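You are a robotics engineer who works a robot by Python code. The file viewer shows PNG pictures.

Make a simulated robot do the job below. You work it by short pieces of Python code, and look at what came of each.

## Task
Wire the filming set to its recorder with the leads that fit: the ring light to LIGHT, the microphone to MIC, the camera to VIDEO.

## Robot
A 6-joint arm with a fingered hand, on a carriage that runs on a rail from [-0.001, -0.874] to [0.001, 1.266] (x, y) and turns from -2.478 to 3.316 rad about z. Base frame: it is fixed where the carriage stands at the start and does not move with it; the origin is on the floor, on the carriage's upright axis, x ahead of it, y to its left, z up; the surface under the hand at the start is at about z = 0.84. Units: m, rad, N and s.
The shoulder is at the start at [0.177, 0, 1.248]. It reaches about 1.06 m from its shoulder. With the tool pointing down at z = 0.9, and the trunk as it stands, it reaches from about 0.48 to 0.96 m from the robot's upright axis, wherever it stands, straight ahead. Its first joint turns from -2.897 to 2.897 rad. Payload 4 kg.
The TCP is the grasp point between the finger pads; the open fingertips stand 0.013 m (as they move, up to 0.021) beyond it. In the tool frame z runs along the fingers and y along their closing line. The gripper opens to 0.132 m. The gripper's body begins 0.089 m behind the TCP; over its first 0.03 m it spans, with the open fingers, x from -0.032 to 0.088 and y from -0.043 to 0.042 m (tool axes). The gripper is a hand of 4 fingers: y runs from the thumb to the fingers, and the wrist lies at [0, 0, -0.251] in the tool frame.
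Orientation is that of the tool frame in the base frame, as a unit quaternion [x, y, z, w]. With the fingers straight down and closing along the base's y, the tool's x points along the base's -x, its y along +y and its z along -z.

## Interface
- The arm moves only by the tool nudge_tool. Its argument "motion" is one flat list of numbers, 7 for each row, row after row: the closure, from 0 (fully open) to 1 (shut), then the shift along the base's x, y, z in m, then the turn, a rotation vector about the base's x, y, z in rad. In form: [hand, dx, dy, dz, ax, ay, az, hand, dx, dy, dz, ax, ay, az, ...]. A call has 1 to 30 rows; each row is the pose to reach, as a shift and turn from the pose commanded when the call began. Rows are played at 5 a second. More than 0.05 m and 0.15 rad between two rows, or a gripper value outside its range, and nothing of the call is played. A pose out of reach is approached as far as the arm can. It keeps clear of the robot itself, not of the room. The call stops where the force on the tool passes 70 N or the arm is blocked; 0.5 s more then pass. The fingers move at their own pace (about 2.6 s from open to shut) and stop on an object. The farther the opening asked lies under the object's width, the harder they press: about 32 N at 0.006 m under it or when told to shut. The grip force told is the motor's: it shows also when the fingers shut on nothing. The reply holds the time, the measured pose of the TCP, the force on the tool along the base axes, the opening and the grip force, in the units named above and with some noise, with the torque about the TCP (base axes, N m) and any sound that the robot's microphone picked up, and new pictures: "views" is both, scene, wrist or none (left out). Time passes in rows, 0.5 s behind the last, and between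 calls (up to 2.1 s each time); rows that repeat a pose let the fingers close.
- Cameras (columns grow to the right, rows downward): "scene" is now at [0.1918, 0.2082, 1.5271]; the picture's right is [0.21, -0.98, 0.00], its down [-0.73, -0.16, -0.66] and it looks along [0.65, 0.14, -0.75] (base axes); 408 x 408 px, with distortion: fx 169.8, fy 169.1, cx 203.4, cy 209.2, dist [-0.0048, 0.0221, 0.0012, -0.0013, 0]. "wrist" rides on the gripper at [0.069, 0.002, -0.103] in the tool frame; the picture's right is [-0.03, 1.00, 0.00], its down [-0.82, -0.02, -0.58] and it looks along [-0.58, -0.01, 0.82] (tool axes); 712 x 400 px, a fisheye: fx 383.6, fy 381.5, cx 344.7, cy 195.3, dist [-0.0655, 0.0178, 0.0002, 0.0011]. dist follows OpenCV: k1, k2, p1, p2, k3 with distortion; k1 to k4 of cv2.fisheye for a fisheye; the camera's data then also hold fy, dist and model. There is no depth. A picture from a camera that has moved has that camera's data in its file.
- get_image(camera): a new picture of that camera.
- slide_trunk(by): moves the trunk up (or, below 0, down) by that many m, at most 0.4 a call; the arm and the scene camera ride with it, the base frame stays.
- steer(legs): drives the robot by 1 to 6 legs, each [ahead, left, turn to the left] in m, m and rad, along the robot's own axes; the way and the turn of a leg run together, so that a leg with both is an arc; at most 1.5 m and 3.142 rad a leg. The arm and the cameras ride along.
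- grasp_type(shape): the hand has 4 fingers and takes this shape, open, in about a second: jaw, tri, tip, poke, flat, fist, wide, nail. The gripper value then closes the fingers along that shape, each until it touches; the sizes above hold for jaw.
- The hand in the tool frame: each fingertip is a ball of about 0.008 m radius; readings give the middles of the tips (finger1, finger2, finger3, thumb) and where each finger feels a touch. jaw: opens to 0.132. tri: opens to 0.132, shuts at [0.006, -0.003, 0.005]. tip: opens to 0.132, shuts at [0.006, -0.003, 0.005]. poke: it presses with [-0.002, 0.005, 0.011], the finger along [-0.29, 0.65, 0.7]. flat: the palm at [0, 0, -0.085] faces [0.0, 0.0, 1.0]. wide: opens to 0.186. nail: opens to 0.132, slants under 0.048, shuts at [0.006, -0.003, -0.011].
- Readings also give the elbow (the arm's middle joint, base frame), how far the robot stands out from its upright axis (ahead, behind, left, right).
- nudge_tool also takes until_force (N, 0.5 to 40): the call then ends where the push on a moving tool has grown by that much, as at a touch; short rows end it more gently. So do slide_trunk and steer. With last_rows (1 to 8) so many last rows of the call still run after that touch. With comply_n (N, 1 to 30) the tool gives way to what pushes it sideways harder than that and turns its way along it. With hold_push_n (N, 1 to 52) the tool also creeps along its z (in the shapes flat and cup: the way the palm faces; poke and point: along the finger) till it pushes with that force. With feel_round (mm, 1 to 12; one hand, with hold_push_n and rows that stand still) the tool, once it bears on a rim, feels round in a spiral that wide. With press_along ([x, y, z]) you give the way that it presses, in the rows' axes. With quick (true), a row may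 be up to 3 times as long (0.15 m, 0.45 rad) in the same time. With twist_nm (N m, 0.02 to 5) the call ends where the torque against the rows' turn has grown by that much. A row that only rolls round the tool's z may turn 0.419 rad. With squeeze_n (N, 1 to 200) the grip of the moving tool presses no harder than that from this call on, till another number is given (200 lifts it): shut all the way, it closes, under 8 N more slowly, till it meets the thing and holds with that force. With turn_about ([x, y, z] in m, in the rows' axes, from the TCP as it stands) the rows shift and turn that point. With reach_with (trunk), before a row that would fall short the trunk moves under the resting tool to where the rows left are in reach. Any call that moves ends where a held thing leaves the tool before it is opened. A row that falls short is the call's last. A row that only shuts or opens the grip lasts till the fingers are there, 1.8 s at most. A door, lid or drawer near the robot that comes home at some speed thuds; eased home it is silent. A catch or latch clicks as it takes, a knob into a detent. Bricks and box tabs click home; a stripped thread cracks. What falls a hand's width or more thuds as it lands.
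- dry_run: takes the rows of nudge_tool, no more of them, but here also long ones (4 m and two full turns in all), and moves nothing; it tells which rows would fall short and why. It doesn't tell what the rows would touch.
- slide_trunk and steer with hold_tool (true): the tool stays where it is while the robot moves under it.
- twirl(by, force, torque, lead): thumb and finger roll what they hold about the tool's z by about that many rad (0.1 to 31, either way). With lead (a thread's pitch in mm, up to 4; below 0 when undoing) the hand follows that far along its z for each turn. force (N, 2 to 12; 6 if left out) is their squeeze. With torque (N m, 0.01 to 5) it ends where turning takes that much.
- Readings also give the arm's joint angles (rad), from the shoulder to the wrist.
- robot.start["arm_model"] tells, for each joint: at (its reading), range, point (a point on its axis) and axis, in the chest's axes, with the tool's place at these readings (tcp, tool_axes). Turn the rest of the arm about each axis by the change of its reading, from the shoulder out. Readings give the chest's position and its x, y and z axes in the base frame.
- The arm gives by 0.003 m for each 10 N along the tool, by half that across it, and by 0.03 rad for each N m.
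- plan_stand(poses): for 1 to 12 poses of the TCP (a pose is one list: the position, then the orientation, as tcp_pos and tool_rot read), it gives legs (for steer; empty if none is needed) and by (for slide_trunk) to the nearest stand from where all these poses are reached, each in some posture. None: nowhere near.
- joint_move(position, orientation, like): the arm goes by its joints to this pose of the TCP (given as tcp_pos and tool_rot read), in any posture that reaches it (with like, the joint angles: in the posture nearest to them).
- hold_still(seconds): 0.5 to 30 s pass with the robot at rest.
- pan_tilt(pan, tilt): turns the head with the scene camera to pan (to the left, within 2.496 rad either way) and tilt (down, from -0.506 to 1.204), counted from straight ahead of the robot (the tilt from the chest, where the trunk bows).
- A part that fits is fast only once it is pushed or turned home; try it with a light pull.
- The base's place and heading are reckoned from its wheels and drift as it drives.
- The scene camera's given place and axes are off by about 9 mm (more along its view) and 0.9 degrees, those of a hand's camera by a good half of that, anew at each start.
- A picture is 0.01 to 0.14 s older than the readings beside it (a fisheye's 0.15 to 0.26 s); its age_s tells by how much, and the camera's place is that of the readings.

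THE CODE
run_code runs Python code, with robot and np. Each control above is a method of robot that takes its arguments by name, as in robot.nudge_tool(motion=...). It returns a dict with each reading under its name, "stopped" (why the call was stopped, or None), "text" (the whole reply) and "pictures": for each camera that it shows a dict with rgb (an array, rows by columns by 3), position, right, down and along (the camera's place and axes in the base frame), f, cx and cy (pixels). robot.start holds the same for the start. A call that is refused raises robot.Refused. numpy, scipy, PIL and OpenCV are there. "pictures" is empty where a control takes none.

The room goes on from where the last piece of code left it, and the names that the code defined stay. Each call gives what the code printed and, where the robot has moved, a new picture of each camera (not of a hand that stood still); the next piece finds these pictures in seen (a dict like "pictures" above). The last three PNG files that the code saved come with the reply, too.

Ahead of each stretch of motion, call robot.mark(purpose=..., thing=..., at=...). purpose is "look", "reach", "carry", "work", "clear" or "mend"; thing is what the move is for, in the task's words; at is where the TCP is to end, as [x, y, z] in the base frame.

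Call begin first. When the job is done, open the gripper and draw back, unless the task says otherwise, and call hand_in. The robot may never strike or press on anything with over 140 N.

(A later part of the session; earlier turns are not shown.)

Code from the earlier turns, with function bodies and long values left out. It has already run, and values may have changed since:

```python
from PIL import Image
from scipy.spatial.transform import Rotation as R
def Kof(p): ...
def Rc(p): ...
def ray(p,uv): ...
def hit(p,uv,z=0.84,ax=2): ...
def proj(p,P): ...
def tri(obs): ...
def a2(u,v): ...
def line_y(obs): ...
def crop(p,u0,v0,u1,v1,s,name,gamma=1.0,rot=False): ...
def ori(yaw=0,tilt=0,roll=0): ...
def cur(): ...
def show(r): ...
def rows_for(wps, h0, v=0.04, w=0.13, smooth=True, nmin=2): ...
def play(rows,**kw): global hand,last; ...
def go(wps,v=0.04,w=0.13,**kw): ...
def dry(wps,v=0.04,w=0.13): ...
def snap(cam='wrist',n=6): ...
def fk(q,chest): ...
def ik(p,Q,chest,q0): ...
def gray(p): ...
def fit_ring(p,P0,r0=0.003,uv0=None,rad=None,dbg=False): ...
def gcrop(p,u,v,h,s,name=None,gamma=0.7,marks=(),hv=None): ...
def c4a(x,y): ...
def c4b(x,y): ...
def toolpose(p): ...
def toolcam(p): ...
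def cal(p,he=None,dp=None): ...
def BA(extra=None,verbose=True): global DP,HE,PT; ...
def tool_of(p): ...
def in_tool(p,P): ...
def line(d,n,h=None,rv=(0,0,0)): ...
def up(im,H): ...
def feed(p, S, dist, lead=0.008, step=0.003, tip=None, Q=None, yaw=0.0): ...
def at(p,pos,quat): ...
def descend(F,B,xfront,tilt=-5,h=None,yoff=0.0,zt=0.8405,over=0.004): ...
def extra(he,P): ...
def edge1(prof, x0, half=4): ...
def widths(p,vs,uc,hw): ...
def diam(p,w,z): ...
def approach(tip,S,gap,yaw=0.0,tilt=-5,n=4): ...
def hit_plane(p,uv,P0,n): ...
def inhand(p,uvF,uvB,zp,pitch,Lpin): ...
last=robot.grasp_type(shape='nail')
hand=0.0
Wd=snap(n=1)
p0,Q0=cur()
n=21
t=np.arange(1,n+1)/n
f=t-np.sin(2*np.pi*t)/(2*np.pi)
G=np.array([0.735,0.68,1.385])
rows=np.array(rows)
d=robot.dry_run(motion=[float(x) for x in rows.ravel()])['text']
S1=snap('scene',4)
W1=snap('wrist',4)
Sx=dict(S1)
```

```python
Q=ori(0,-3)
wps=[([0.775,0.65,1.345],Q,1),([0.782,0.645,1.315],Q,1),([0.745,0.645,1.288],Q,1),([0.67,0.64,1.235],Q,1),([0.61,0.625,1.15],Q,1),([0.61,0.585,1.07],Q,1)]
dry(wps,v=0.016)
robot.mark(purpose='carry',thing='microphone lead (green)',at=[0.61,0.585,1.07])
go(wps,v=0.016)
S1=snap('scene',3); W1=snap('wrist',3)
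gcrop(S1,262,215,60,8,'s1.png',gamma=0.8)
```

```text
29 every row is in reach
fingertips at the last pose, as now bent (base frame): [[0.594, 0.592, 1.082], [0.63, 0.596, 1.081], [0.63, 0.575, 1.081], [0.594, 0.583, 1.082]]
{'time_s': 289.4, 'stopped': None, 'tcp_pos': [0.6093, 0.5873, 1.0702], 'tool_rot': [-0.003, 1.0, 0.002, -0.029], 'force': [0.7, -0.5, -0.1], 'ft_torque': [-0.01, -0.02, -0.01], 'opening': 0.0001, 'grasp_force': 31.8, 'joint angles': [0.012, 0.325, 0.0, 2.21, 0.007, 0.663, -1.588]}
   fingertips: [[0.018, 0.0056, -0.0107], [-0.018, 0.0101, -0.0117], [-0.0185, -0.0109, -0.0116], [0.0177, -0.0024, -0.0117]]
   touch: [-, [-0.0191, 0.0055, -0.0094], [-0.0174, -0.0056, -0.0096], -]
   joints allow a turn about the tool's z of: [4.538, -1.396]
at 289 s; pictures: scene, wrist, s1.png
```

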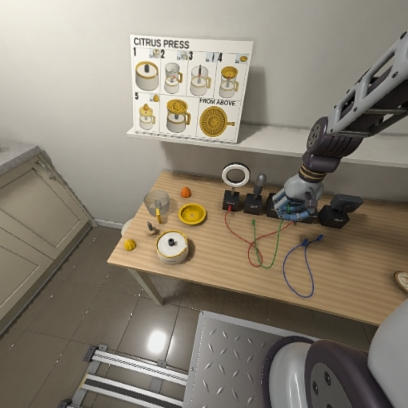

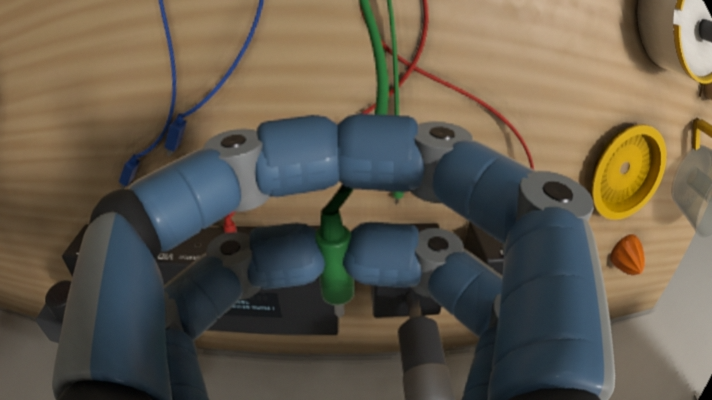

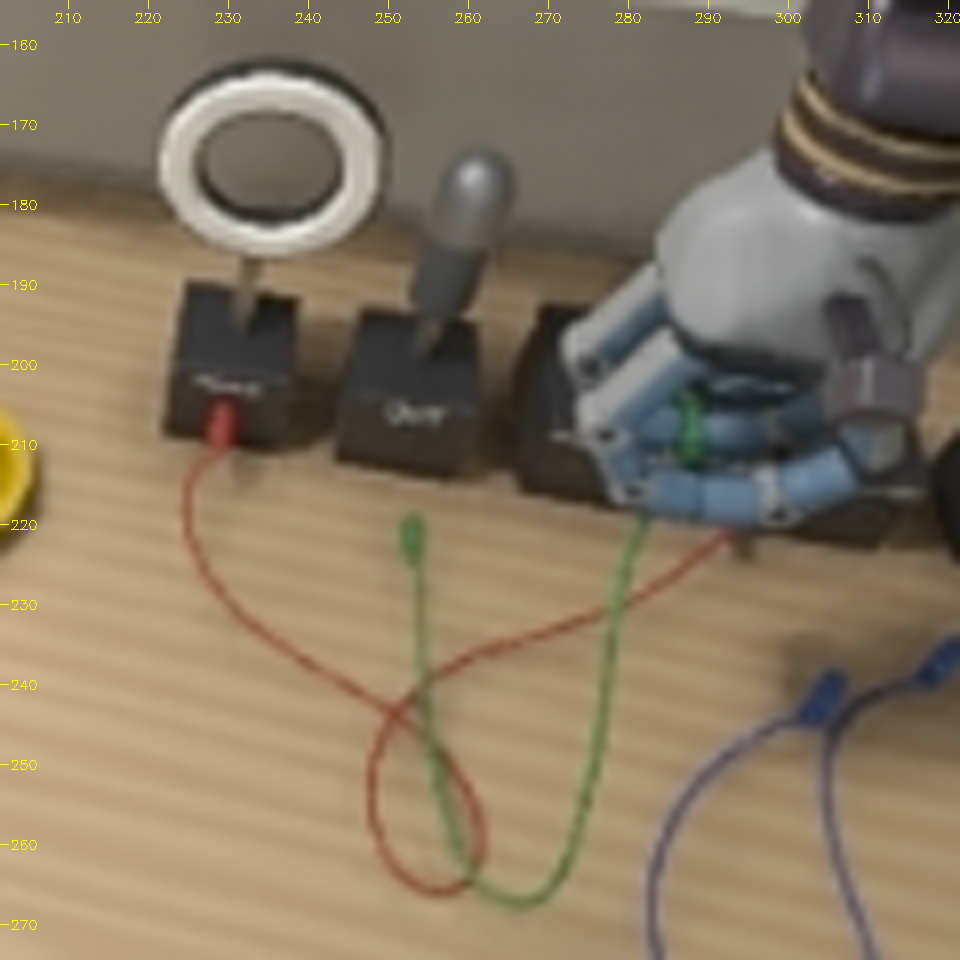

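```python
W1=snap('wrist',6)
a=gcrop(W1,337,262,40,8,gamma=0.7,hv=68); b=gcrop(Wd,337,262,40,8,gamma=0.7,hv=68)
Image.fromarray(np.hstack([a,b])).save('w1.png')
```

```text
at 289 s; pictures: w1.png
```

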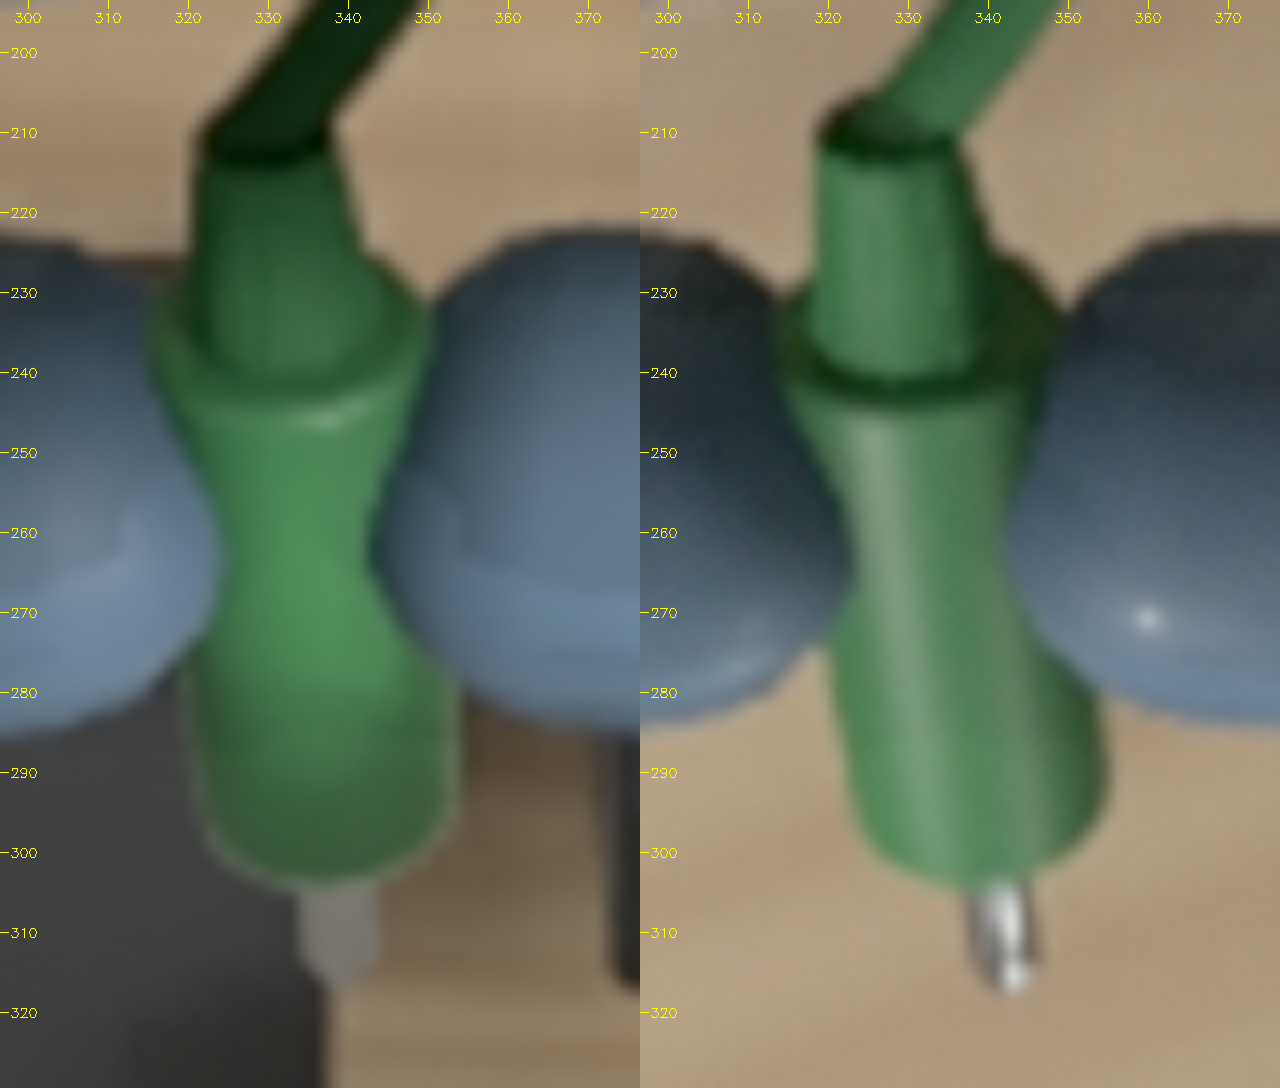

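```python
TIP,yw=inhand(W1,(337.2,292),(332.5,234),-0.008,3,0.0146)
T=cal(toolcam(W1)); print(TIP,proj(T,TIP))
def approach2(tip,S,gap,Qn,n=4):
    p,Q=cur(); G=np.array(S)-[gap,0,0]-Qn.apply(tip); d=G-p; rv=(Qn*Q.inv()).as_rotvec(); print('G',G,'d',d,'rv',rv)
    f=np.sin(np.linspace(0,1,n+1)[1:]*np.pi/2)
    return np.array([[hand,d[0]*f[i],*(d[1:]*min(1,(i+1)/2)),*(rv*min(1,(i+1)/2))] for i in range(n)])
def oriP(roll,yw,tilt=-3):
    # plug axis along +x, hand rolled about it
    return R.from_euler('x',roll,degrees=True)*ori(-yw,tilt)
Qm=oriP(-22,yw)
ax=np.array([-np.cos(np.radians(yw)),np.sin(np.radians(yw)),-np.tan(np.radians(3))]); print('axis',Qm.apply(ax))
SM=np.array([0.790,0.513,0.877])
G=SM-[0.03,0,0]-Qm.apply(TIP); print(G)
wps=[([0.66,0.54,0.96],oriP(-12,yw),1),(G+[-0.012,0,0.015],Qm,1),(G,Qm,1)]
dry(wps,v=0.025,w=0.08)
```

```text
F [-0.038  -0.0003 -0.009 ] B [-0.0114 -0.0009 -0.0077] len 0.0266 yaw 1.3
[-0.0525  0.     -0.0098] [339.3484 317.3886]
axis [ 1.0014 -0.      0.    ]
[0.707  0.5114 0.87  ]
12 every row is in reach
fingertips at the last pose, as now bent (base frame): [[0.691, 0.521, 0.879], [0.728, 0.523, 0.877], [0.727, 0.504, 0.885], [0.691, 0.512, 0.882]]
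at 289 s; pictures: scene, wrist
```

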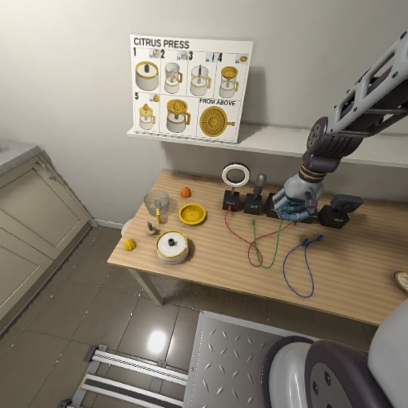

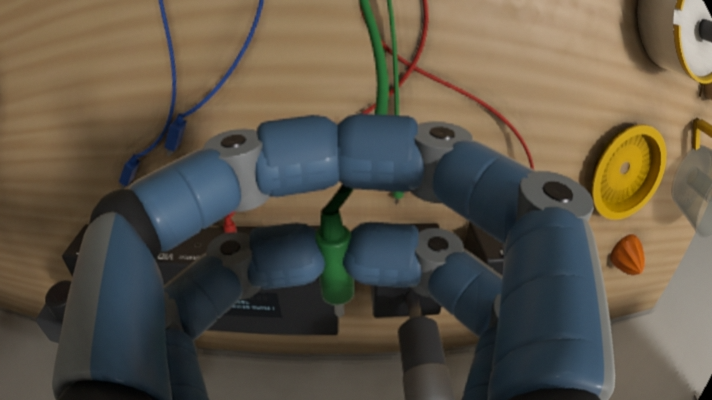

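```python
robot.mark(purpose='carry',thing='microphone lead plug to MIC',at=[float(x) for x in G])
go(wps,v=0.025,w=0.08)
W2=snap('wrist',6); P2=(last['tcp_pos'],last['tool_rot'])
crop(W2,0,0,712,400,2,'w1.png',gamma=0.6)
gcrop(W2,340,320,70,8,'w2.png',gamma=0.5,hv=70)
```

```text
{'time_s': 292.3, 'stopped': None, 'tcp_pos': [0.7088, 0.5093, 0.8699], 'tool_rot': [0.017, 0.981, -0.192, -0.025], 'force': [-0.9, 0.2, -0.5], 'ft_torque': [-0.04, 0.02, 0.01], 'opening': 0.0001, 'grasp_force': 32.3, 'joint angles': [-0.028, 0.915, 0.0, 1.901, -0.805, 0.546, -0.761]}
   fingertips: [[0.018, 0.0056, -0.0107], [-0.018, 0.0101, -0.0117], [-0.0185, -0.0109, -0.0116], [0.0177, -0.0024, -0.0117]]
   touch: [-, [-0.0192, 0.0049, -0.0088], [-0.0164, -0.0064, -0.0083], -]
   joints allow a turn about the tool's z of: [3.665, -2.269]
at 292 s; pictures: scene, wrist, w1.png, w2.png
```

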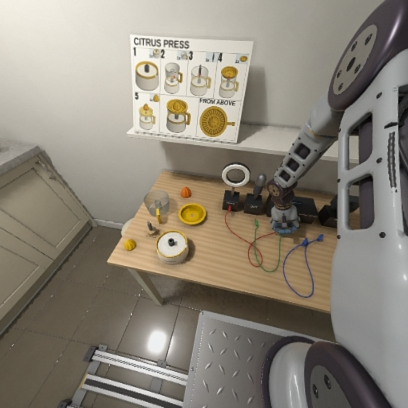

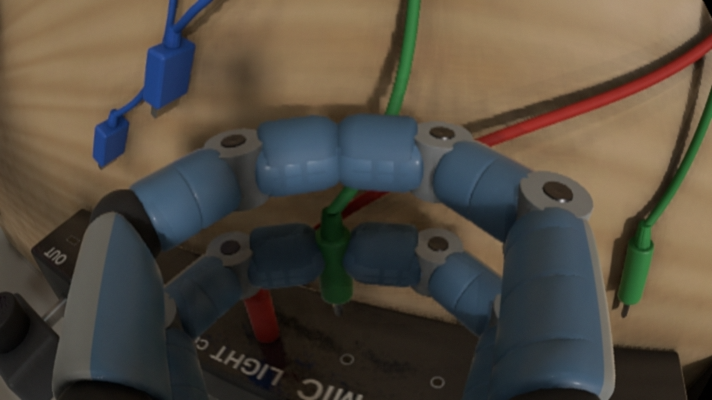

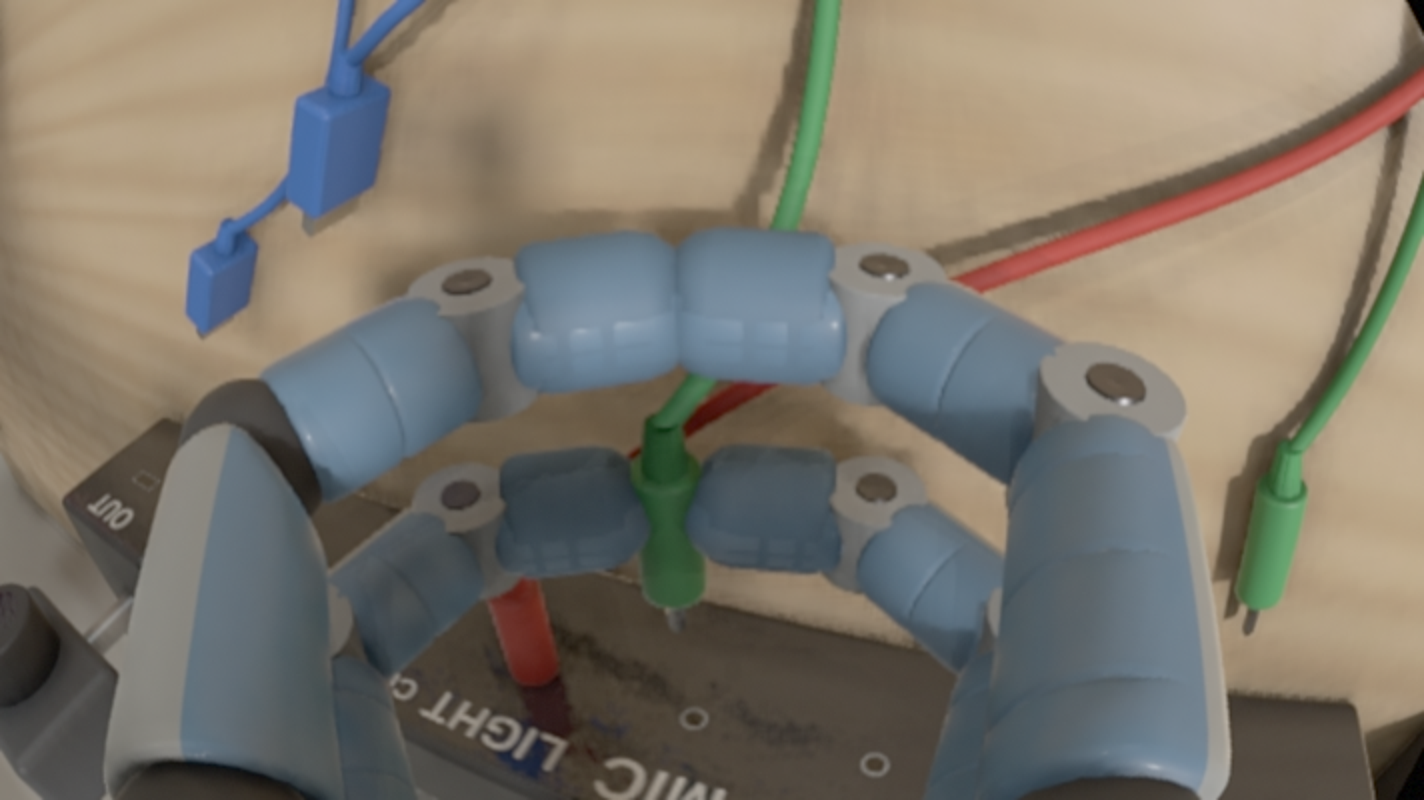

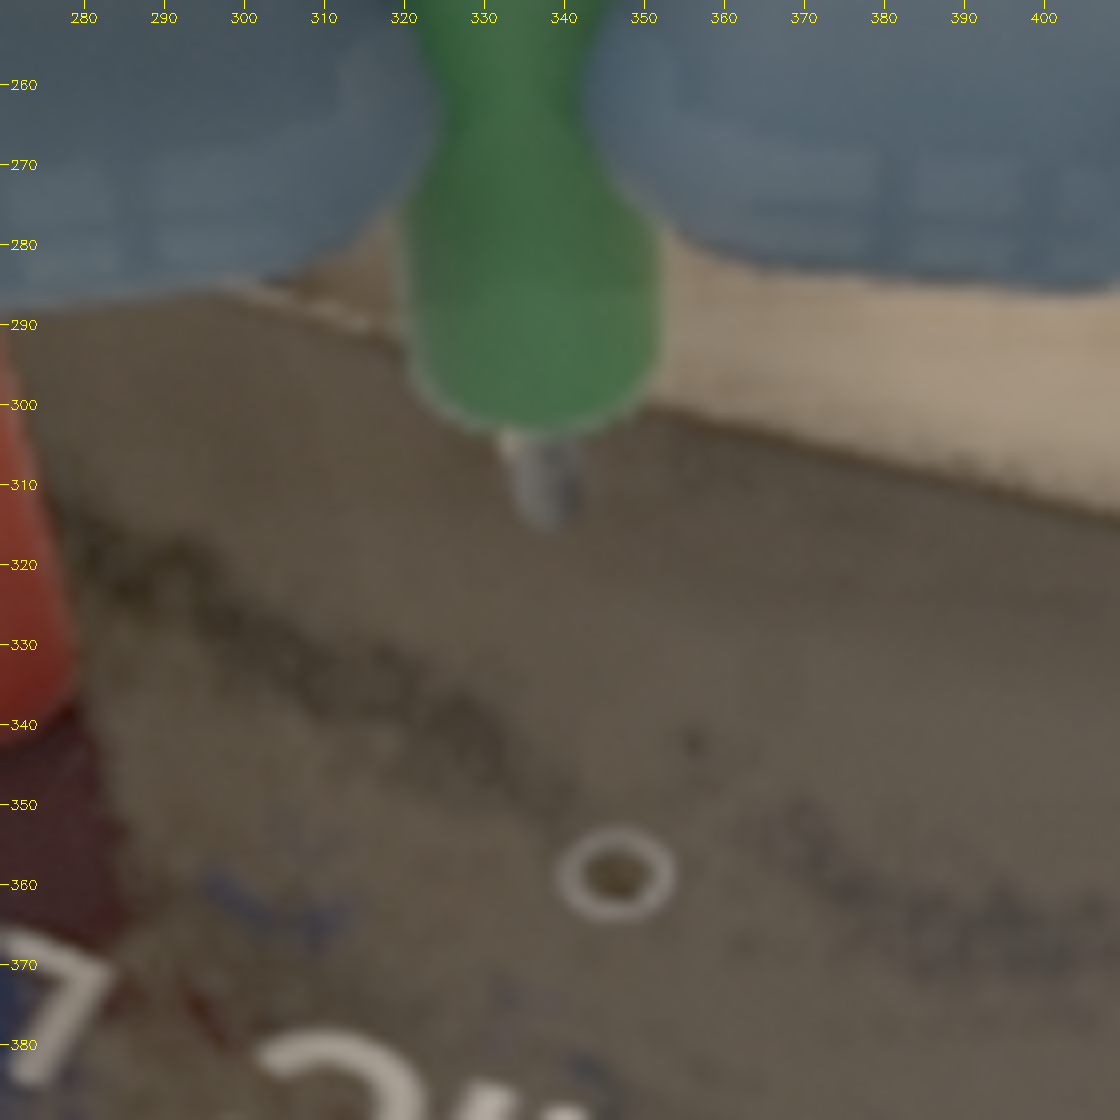

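```python
c=cal(at(W2,*P2)); c2=cal(W2)
for cc in (c,c2):
    for uv in [(346.5,358.7),(437.5,382.3)]:
        print(hit(cc,uv,0.877), hit(cc,uv,0.790,0))
# bottom edge of the recorder
for uv in [(305,287.5),(352,300),(400,312),(440,321)]: print('edge',hit(c,uv,0.84))
TIP,yw=inhand(W2,(336.4,291.5),(332.5,234),-0.008,3,0.0140); print(TIP,proj(T,TIP))
p,Q=cur(); print(p+Q.apply(TIP))
gcrop(W2,400,345,70,9,'w2.png',gamma=0.5,hv=55)
```

```text
[0.7904 0.5125 0.877 ] [0.79   0.5126 0.8772]
[0.7907 0.5538 0.877 ] [0.79   0.5538 0.8774]
[0.7896 0.5134 0.877 ] [0.79   0.5133 0.8768]
[0.7902 0.5551 0.877 ] [0.79   0.5551 0.8771]
edge [0.7932 0.4734 0.84  ]
edge [0.793  0.5004 0.84  ]
edge [0.7932 0.526  0.84  ]
edge [0.7934 0.5467 0.84  ]
F [-0.0377 -0.0006 -0.009 ] B [-0.0114 -0.0009 -0.0077] len 0.0263 yaw 0.7
[-0.0517 -0.0004 -0.0098] [338.1451 316.0003]
[0.7609 0.5103 0.8769]
at 292 s; pictures: w2.png
```

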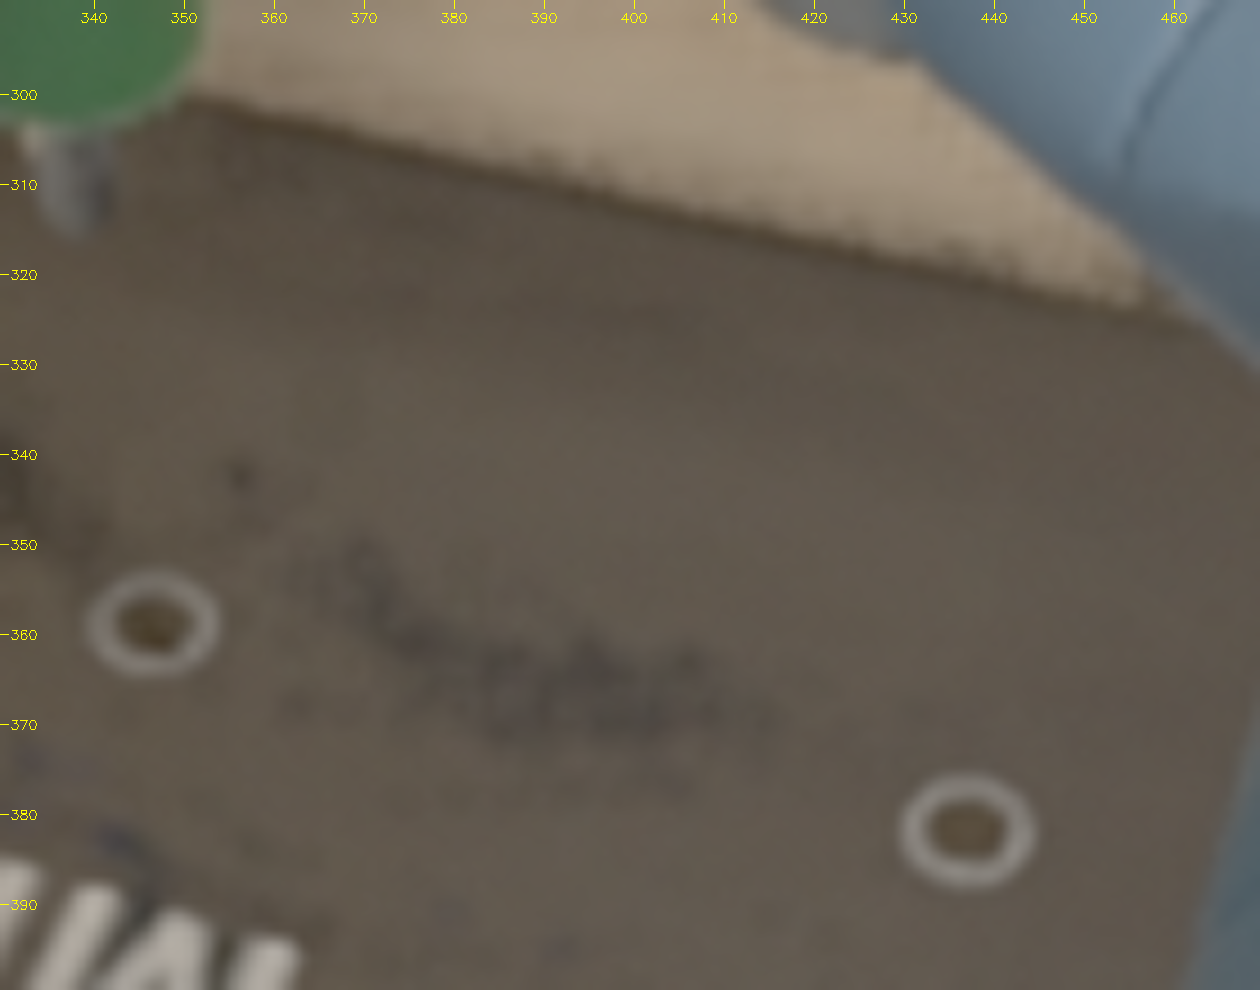

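```python
SM=np.array([0.7904,0.5125,0.877])
rows=approach2(TIP,SM,0.004,oriP(-22,yw),n=5)
robot.mark(purpose='carry',thing='microphone lead plug to MIC',at=[float(x) for x in cur()[0]+rows[-1,1:4]])
play(rows)
W3=snap('wrist',6); P3=(last['tcp_pos'],last['tool_rot'])
crop(W3,0,0,712,400,2,'w1.png',gamma=0.6)
gcrop(W3,340,315,35,16,'w2.png',gamma=0.5,hv=35)
```

```text
G [0.7343 0.5108 0.8701] d [0.0255 0.0015 0.0002] rv [0.0032 0.0015 0.0124]
{'time_s': 293.6, 'stopped': None, 'tcp_pos': [0.7345, 0.512, 0.8702], 'tool_rot': [0.01, 0.982, -0.188, -0.024], 'force': [0.1, 0.4, -1.2], 'ft_torque': [0.02, -0.01, -0.01], 'opening': 0.0001, 'grasp_force': 32.0, 'joint angles': [-0.024, 0.939, 0.0, 1.817, -0.737, 0.579, -0.857]}
   fingertips: [[0.018, 0.0056, -0.0107], [-0.018, 0.0101, -0.0117], [-0.0185, -0.0109, -0.0116], [0.0177, -0.0024, -0.0117]]
   touch: [-, [-0.0191, 0.0045, -0.0092], [-0.0168, -0.0062, -0.0091], -]
   joints allow a turn about the tool's z of: [3.84, -2.094]
at 294 s; pictures: scene, wrist, w1.png, w2.png
```

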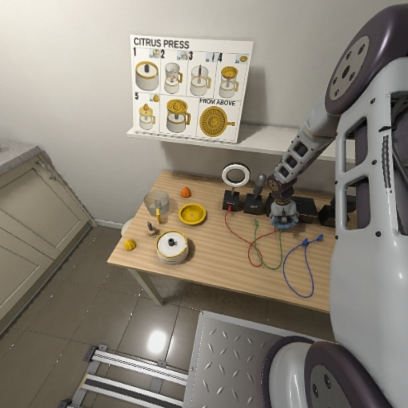

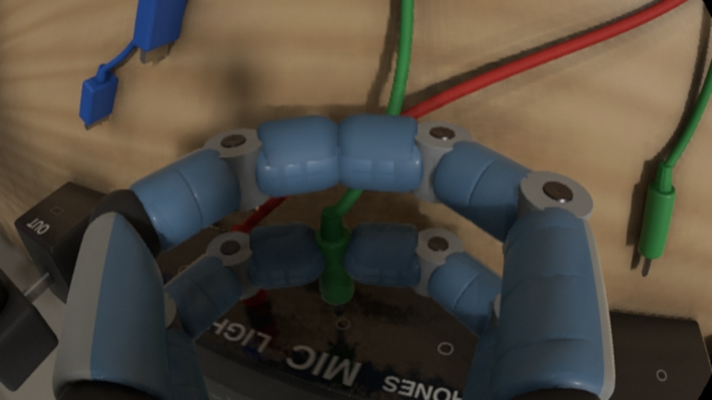

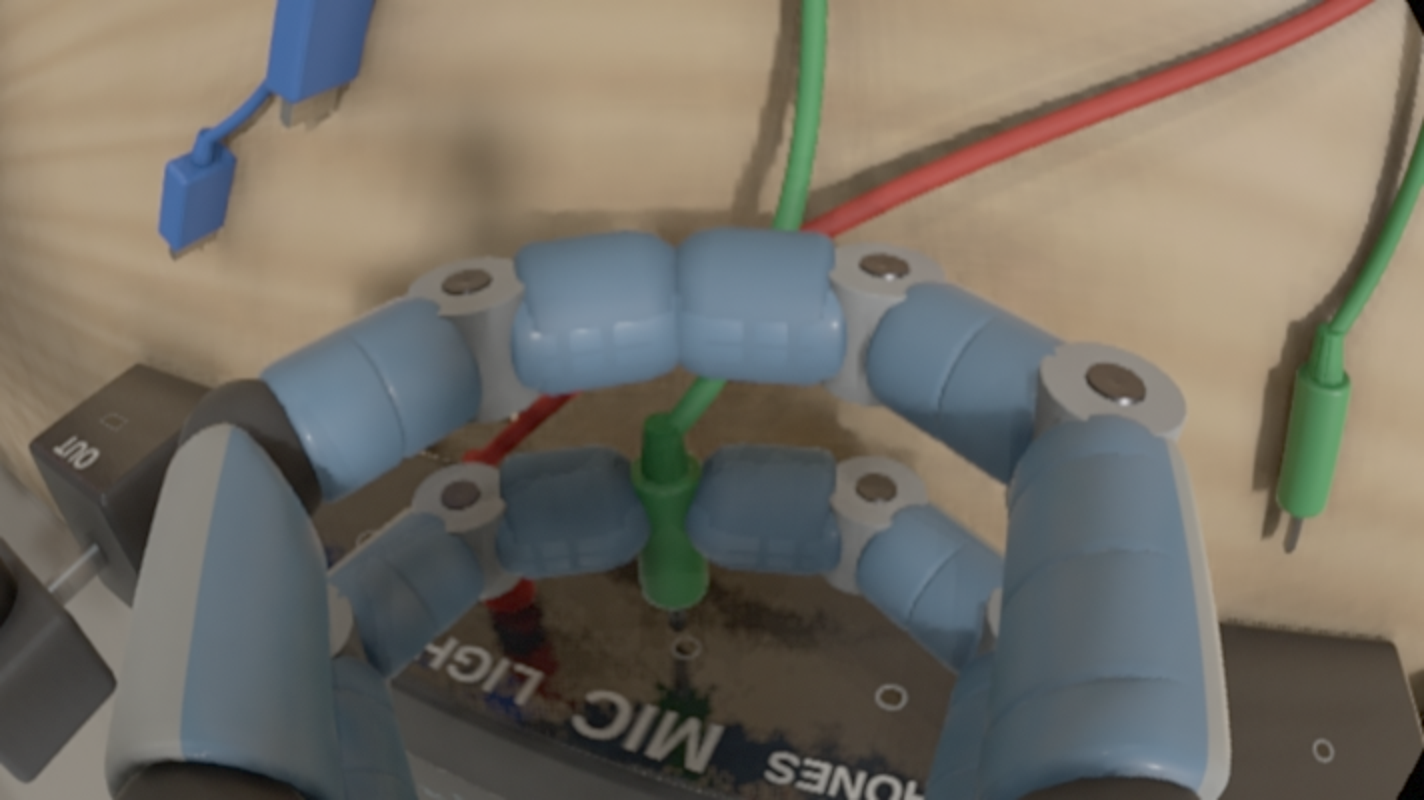

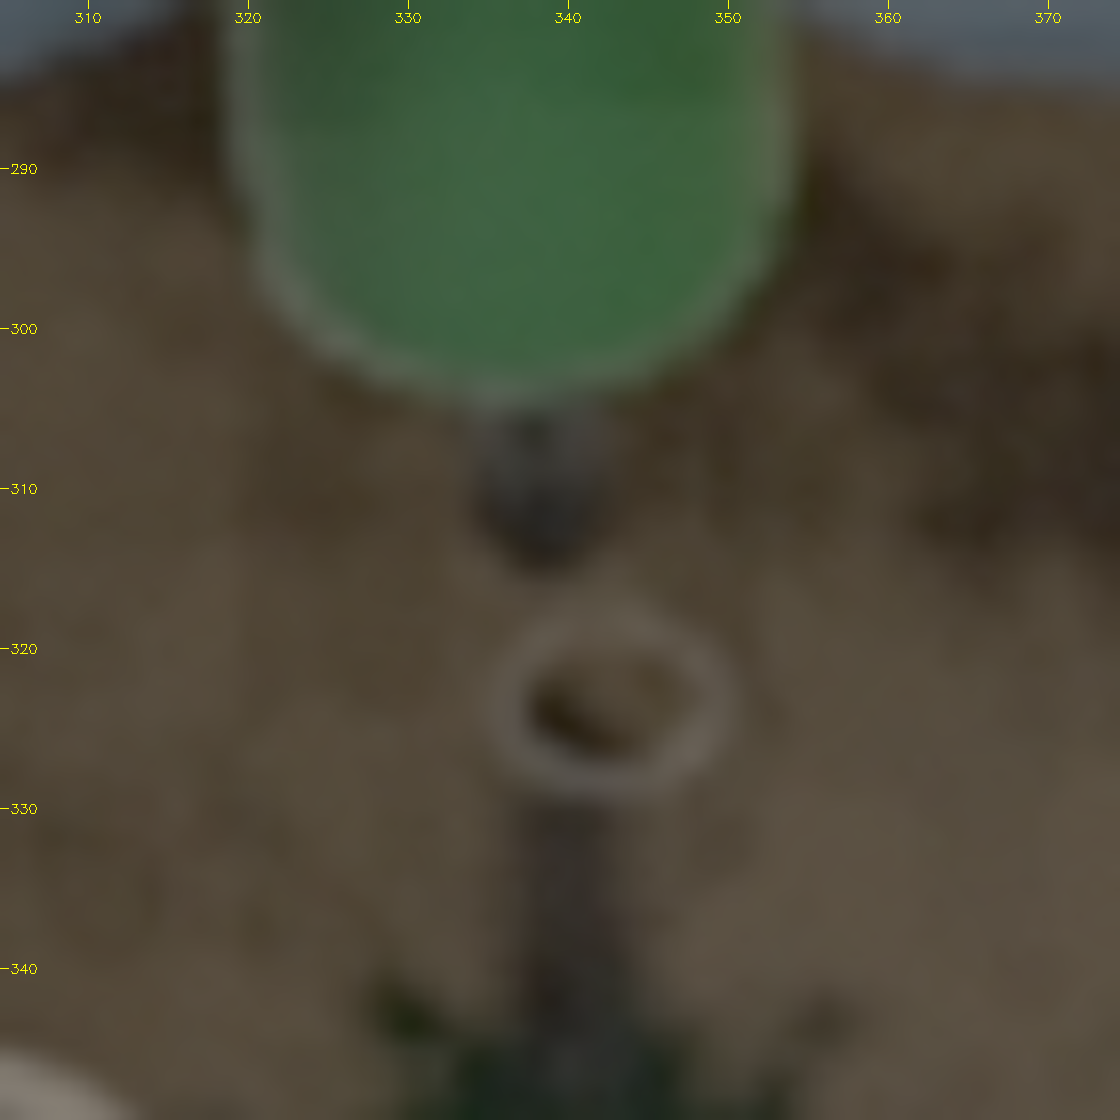

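```python
c=cal(at(W3,*P3)); p,Q=cur()
print('S',hit(c,(342.7,323.2),0.877),hit(c,(342.7,323.2),0.7904,0),'phones',hit(c,(445.5,348.5),0.877))
TIP,yw=inhand(W3,(336.6,291.5),(332.5,234),-0.008,3,0.0136); tipw=p+Q.apply(TIP); print('tip',tipw,proj(c,tipw))
def circ(C,r,n=40): 
    t=np.linspace(0,2*np.pi,n); return np.array(C)+np.c_[0*t,np.cos(t),np.sin(t)]*r
def pr(c,P): return np.array([proj(c,x) for x in P])
xf=0.7904
mt=tipw.copy(); mt[0]=2*xf-tipw[0]; mf=mt+[0.0136,0,0]
marks=[proj(c,tipw),proj(c,mt),pr(c,circ(mf,0.0056)),pr(c,circ(mf,0.00175)),pr(c,circ(tipw-[0.0136,0,0],0.0056)),pr(c,circ(hit(c,(342.7,323.2),xf,0),0.003))]
a=gcrop(W3,340,330,30,10,gamma=0.45,hv=50,marks=marks); b=gcrop(W3,340,330,30,10,gamma=0.45,hv=50)
b=np.clip((b.astype(float)-50)*3,0,255).astype(np.uint8)
Image.fromarray(np.hstack([a,b])).save('w2.png')
print('mic OUT',hit(c,(661.5,375.3),0.877), 'g2 tip',hit(c,(645.5,275),0.8456),'g2 front',hit(c,(651,254),0.8456),'g2 rear',hit(c,(661.5,188),0.8456))
```

```text
S [0.7906 0.5154 0.877 ] [0.7904 0.5154 0.8772] phones [0.7907 0.5565 0.877 ]
F [-0.0377 -0.0005 -0.009 ] B [-0.0114 -0.0009 -0.0077] len 0.0263 yaw 0.8
tip [0.7862 0.5138 0.8771] [338.3818 315.3493]
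mic OUT [0.7905 0.6556 0.877 ] g2 tip [0.7642 0.6368 0.8456] g2 front [0.7535 0.6341 0.8456] g2 rear [0.7249 0.6258 0.8456]
at 294 s; pictures: w2.png
```

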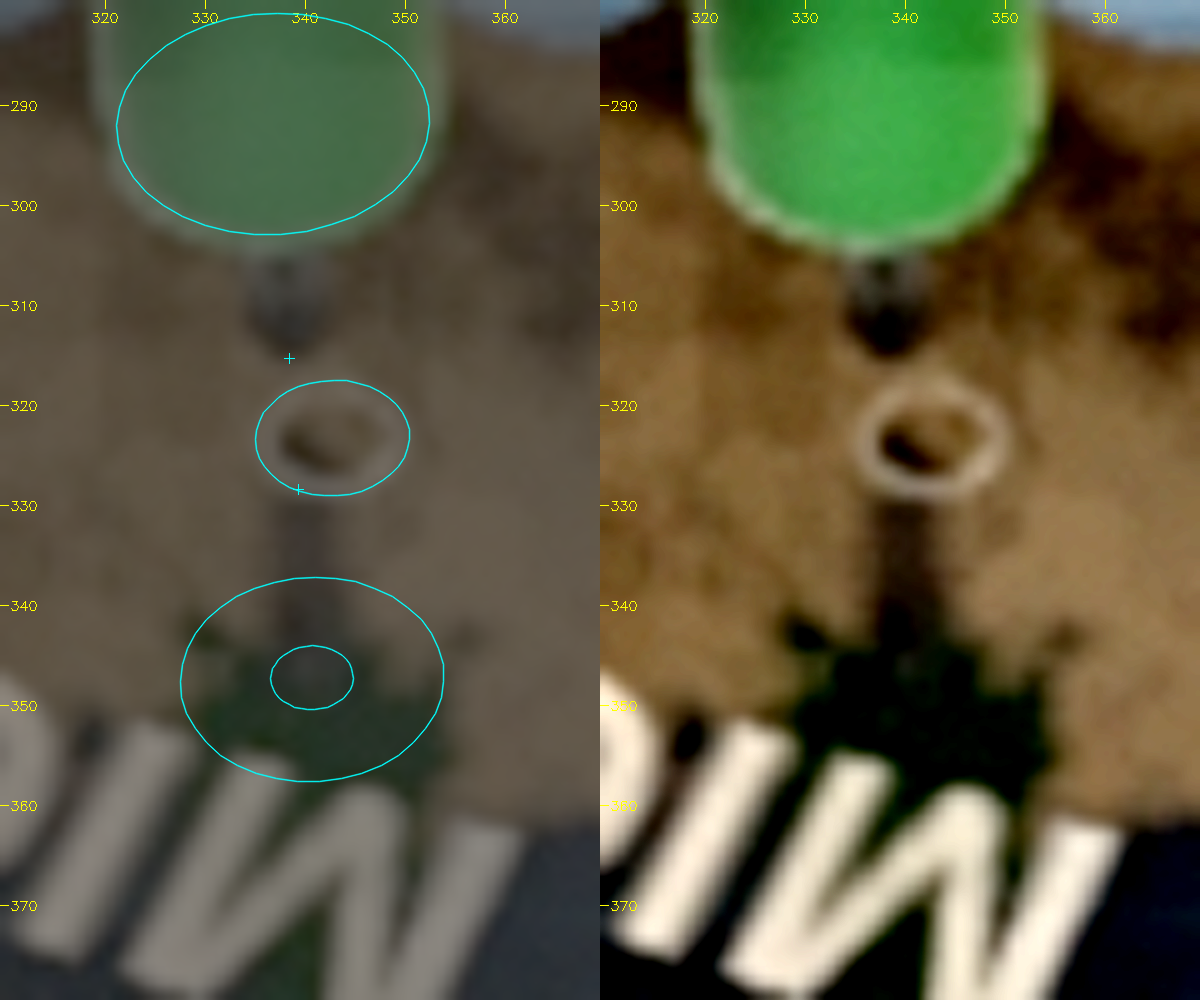

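```python
robot.mark(purpose='work',thing='microphone lead plug into MIC',at=[0.7525,0.5135,0.870])
play([[1,0,0.0015,0,0,0,0]]*9,hold_push_n=3,press_along=[1,0,0])
W4=snap('wrist',6); P4=(last['tcp_pos'],last['tool_rot'])
gcrop(W4,340,290,60,9,'w2.png',gamma=0.5,hv=60)
```

```text
{'time_s': 295.7, 'stopped': None, 'tcp_pos': [0.738, 0.5131, 0.8689], 'tool_rot': [0.011, 0.982, -0.189, -0.022], 'force': [-2.8, 0.0, 1.1], 'ft_torque': [0.03, -0.04, 0.0], 'opening': 0.0001, 'grasp_force': 32.3, 'joint angles': [-0.028, 0.942, 0.0, 1.805, -0.728, 0.585, -0.864]}
   mean force: [-1.83, 0.0, 0.51]
   fingertips: [[0.018, 0.0056, -0.0107], [-0.018, 0.0101, -0.0117], [-0.0185, -0.0109, -0.0116], [0.0177, -0.0024, -0.0117]]
   touch: [-, [-0.0187, 0.0039, -0.0092], [-0.0174, -0.0063, -0.0098], -]
   joints allow a turn about the tool's z of: [3.84, -2.094]
at 296 s; pictures: scene, wrist, w2.png
```

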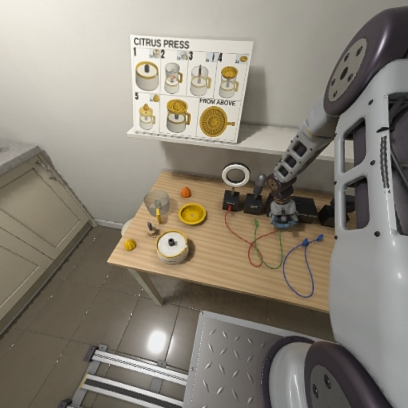

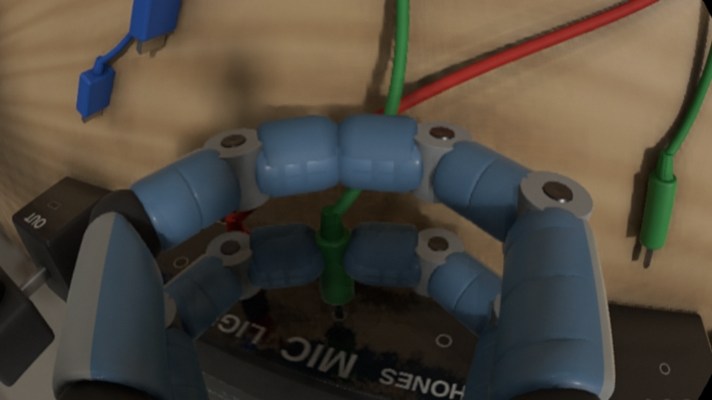

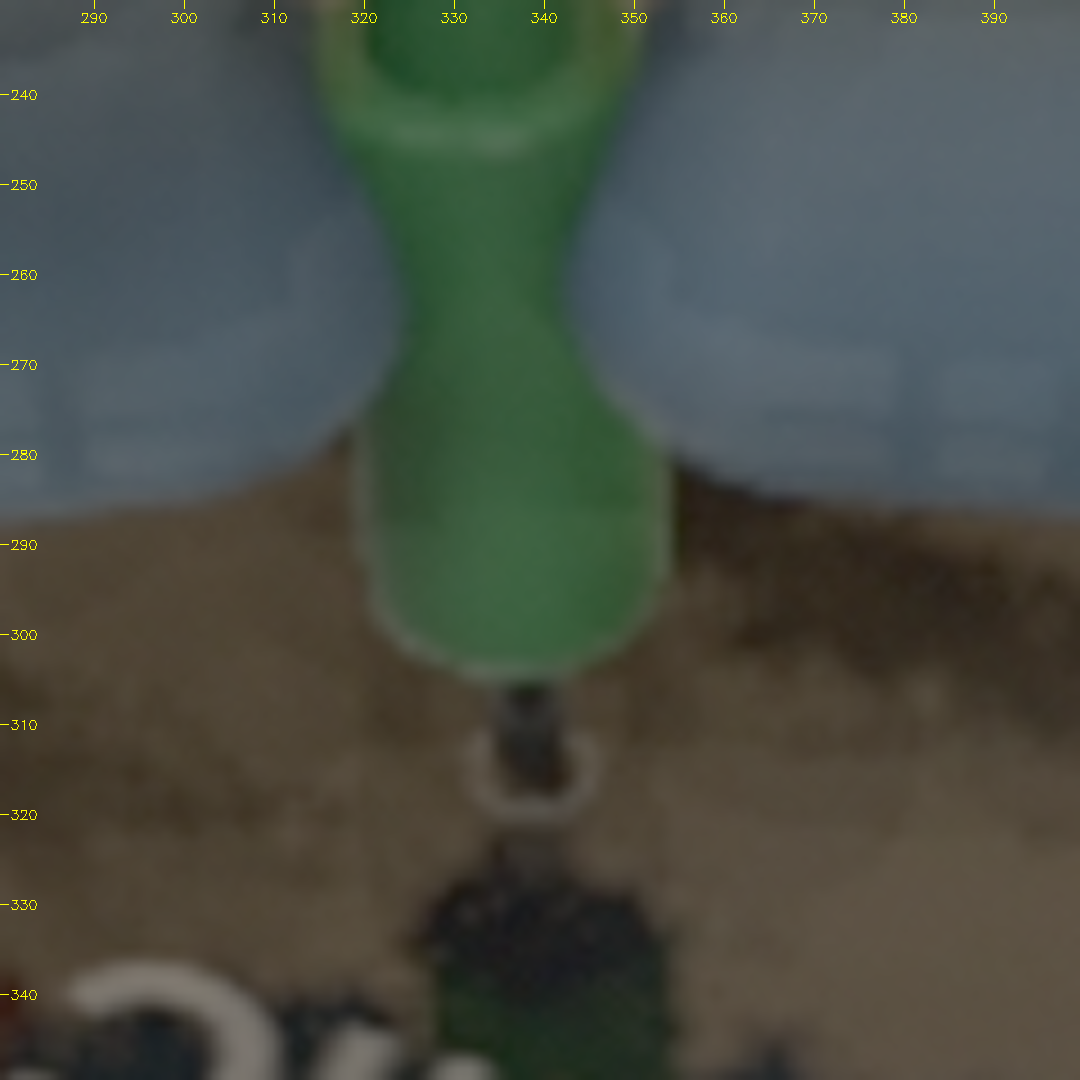

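```python
play([[1,0,0,0.0005,0,0,0]]*7,hold_push_n=7,press_along=[1,0,0])
W4=snap('wrist',4); P4=(last['tcp_pos'],last['tool_rot'])
gcrop(W4,340,290,60,9,'w2.png',gamma=0.5,hv=60)
```

```text
{'time_s': 297.3, 'stopped': None, 'tcp_pos': [0.7425, 0.512, 0.8706], 'tool_rot': [0.011, 0.982, -0.188, -0.023], 'force': [-2.7, 1.4, 1.0], 'ft_torque': [-0.03, -0.02, 0.05], 'opening': 0.0001, 'grasp_force': 32.2, 'joint angles': [-0.026, 0.948, 0.0, 1.789, -0.716, 0.593, -0.88]}
   mean force: [-3.35, 0.1, 0.73]
   fingertips: [[0.018, 0.0056, -0.0107], [-0.018, 0.0101, -0.0117], [-0.0185, -0.0109, -0.0116], [0.0177, -0.0024, -0.0117]]
   touch: [-, [-0.0195, 0.0049, -0.0088], [-0.0169, -0.0062, -0.0087], -]
   joints allow a turn about the tool's z of: [3.84, -2.094]
at 297 s; pictures: scene, wrist, w2.png
```

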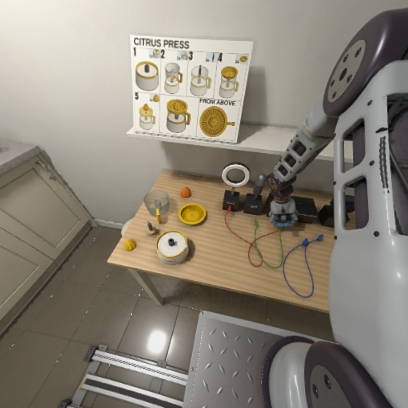

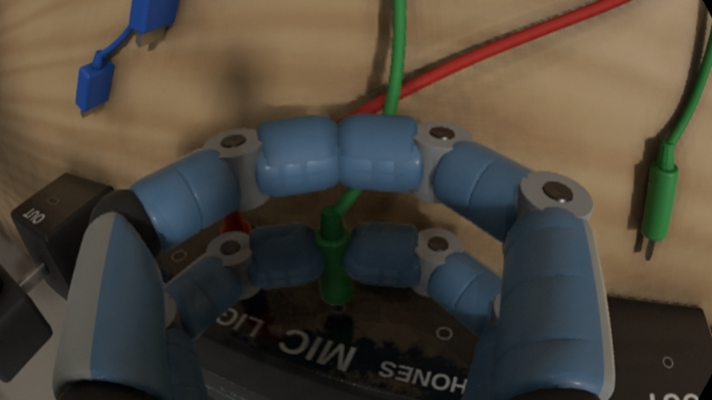

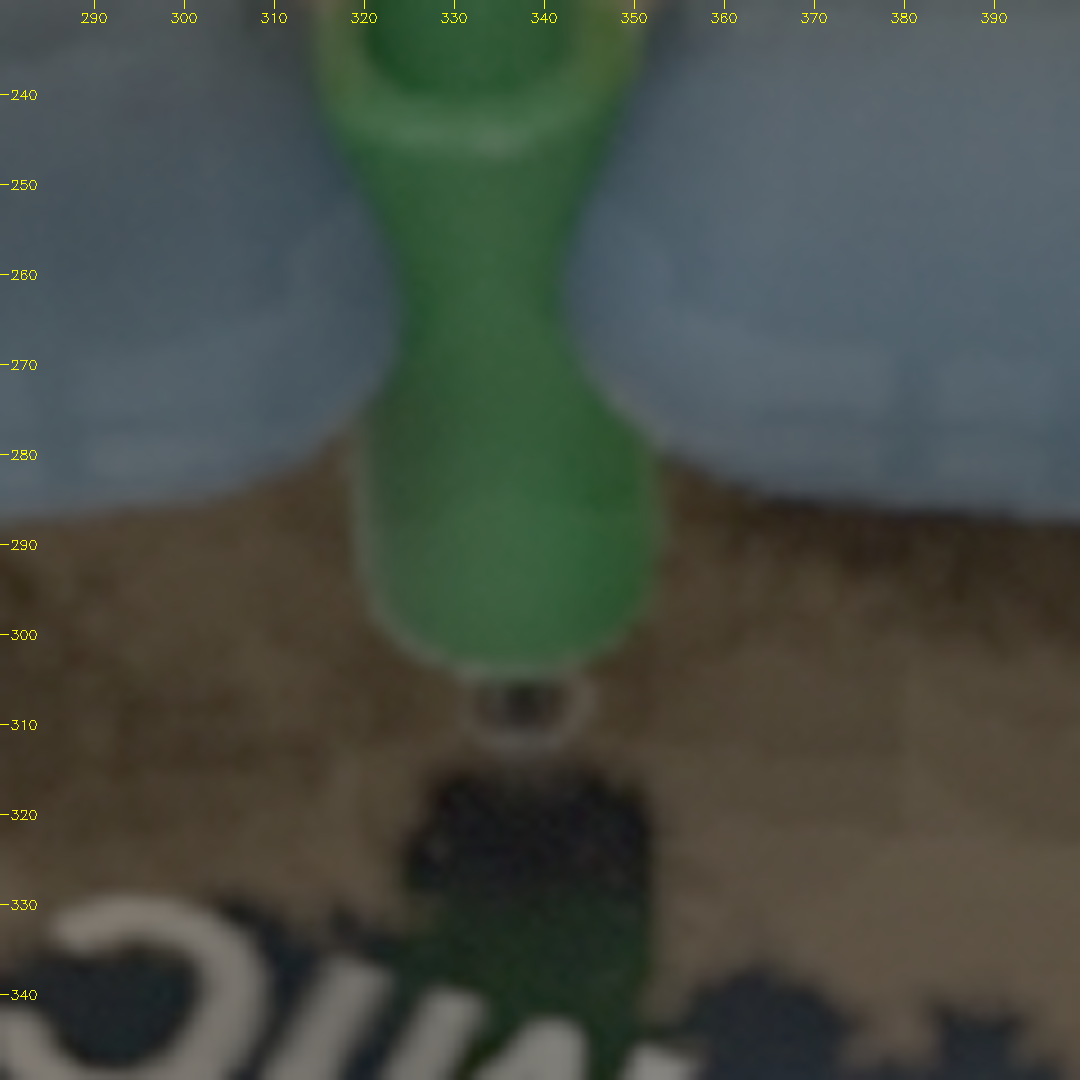

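```python
play([[1,0,0,0,0,0,0]]*12,hold_push_n=14,press_along=[1,0,0])
W4=snap('wrist',4); P4=(last['tcp_pos'],last['tool_rot'])
gcrop(W4,340,280,60,9,'w2.png',gamma=0.5,hv=60)
```

```text
{'time_s': 299.9, 'stopped': None, 'tcp_pos': [0.7519, 0.5129, 0.8704], 'tool_rot': [0.01, 0.981, -0.19, -0.024], 'force': [-14.0, 1.8, 1.2], 'ft_torque': [-0.02, -0.14, 0.07], 'opening': 0.0001, 'grasp_force': 31.5, 'joint angles': [-0.026, 0.96, 0.0, 1.756, -0.696, 0.613, -0.904]}
   mean force: [-9.3, 0.67, 0.62]
   fingertips: [[0.018, 0.0056, -0.0107], [-0.018, 0.0101, -0.0117], [-0.0185, -0.0109, -0.0116], [0.0177, -0.0024, -0.0117]]
   touch: [-, [-0.0179, 0.0046, -0.0094], [-0.0173, -0.0059, -0.0088], -]
   joints allow a turn about the tool's z of: [3.84, -2.094]
   heard: snap
at 300 s; pictures: scene, wrist, w2.png
```

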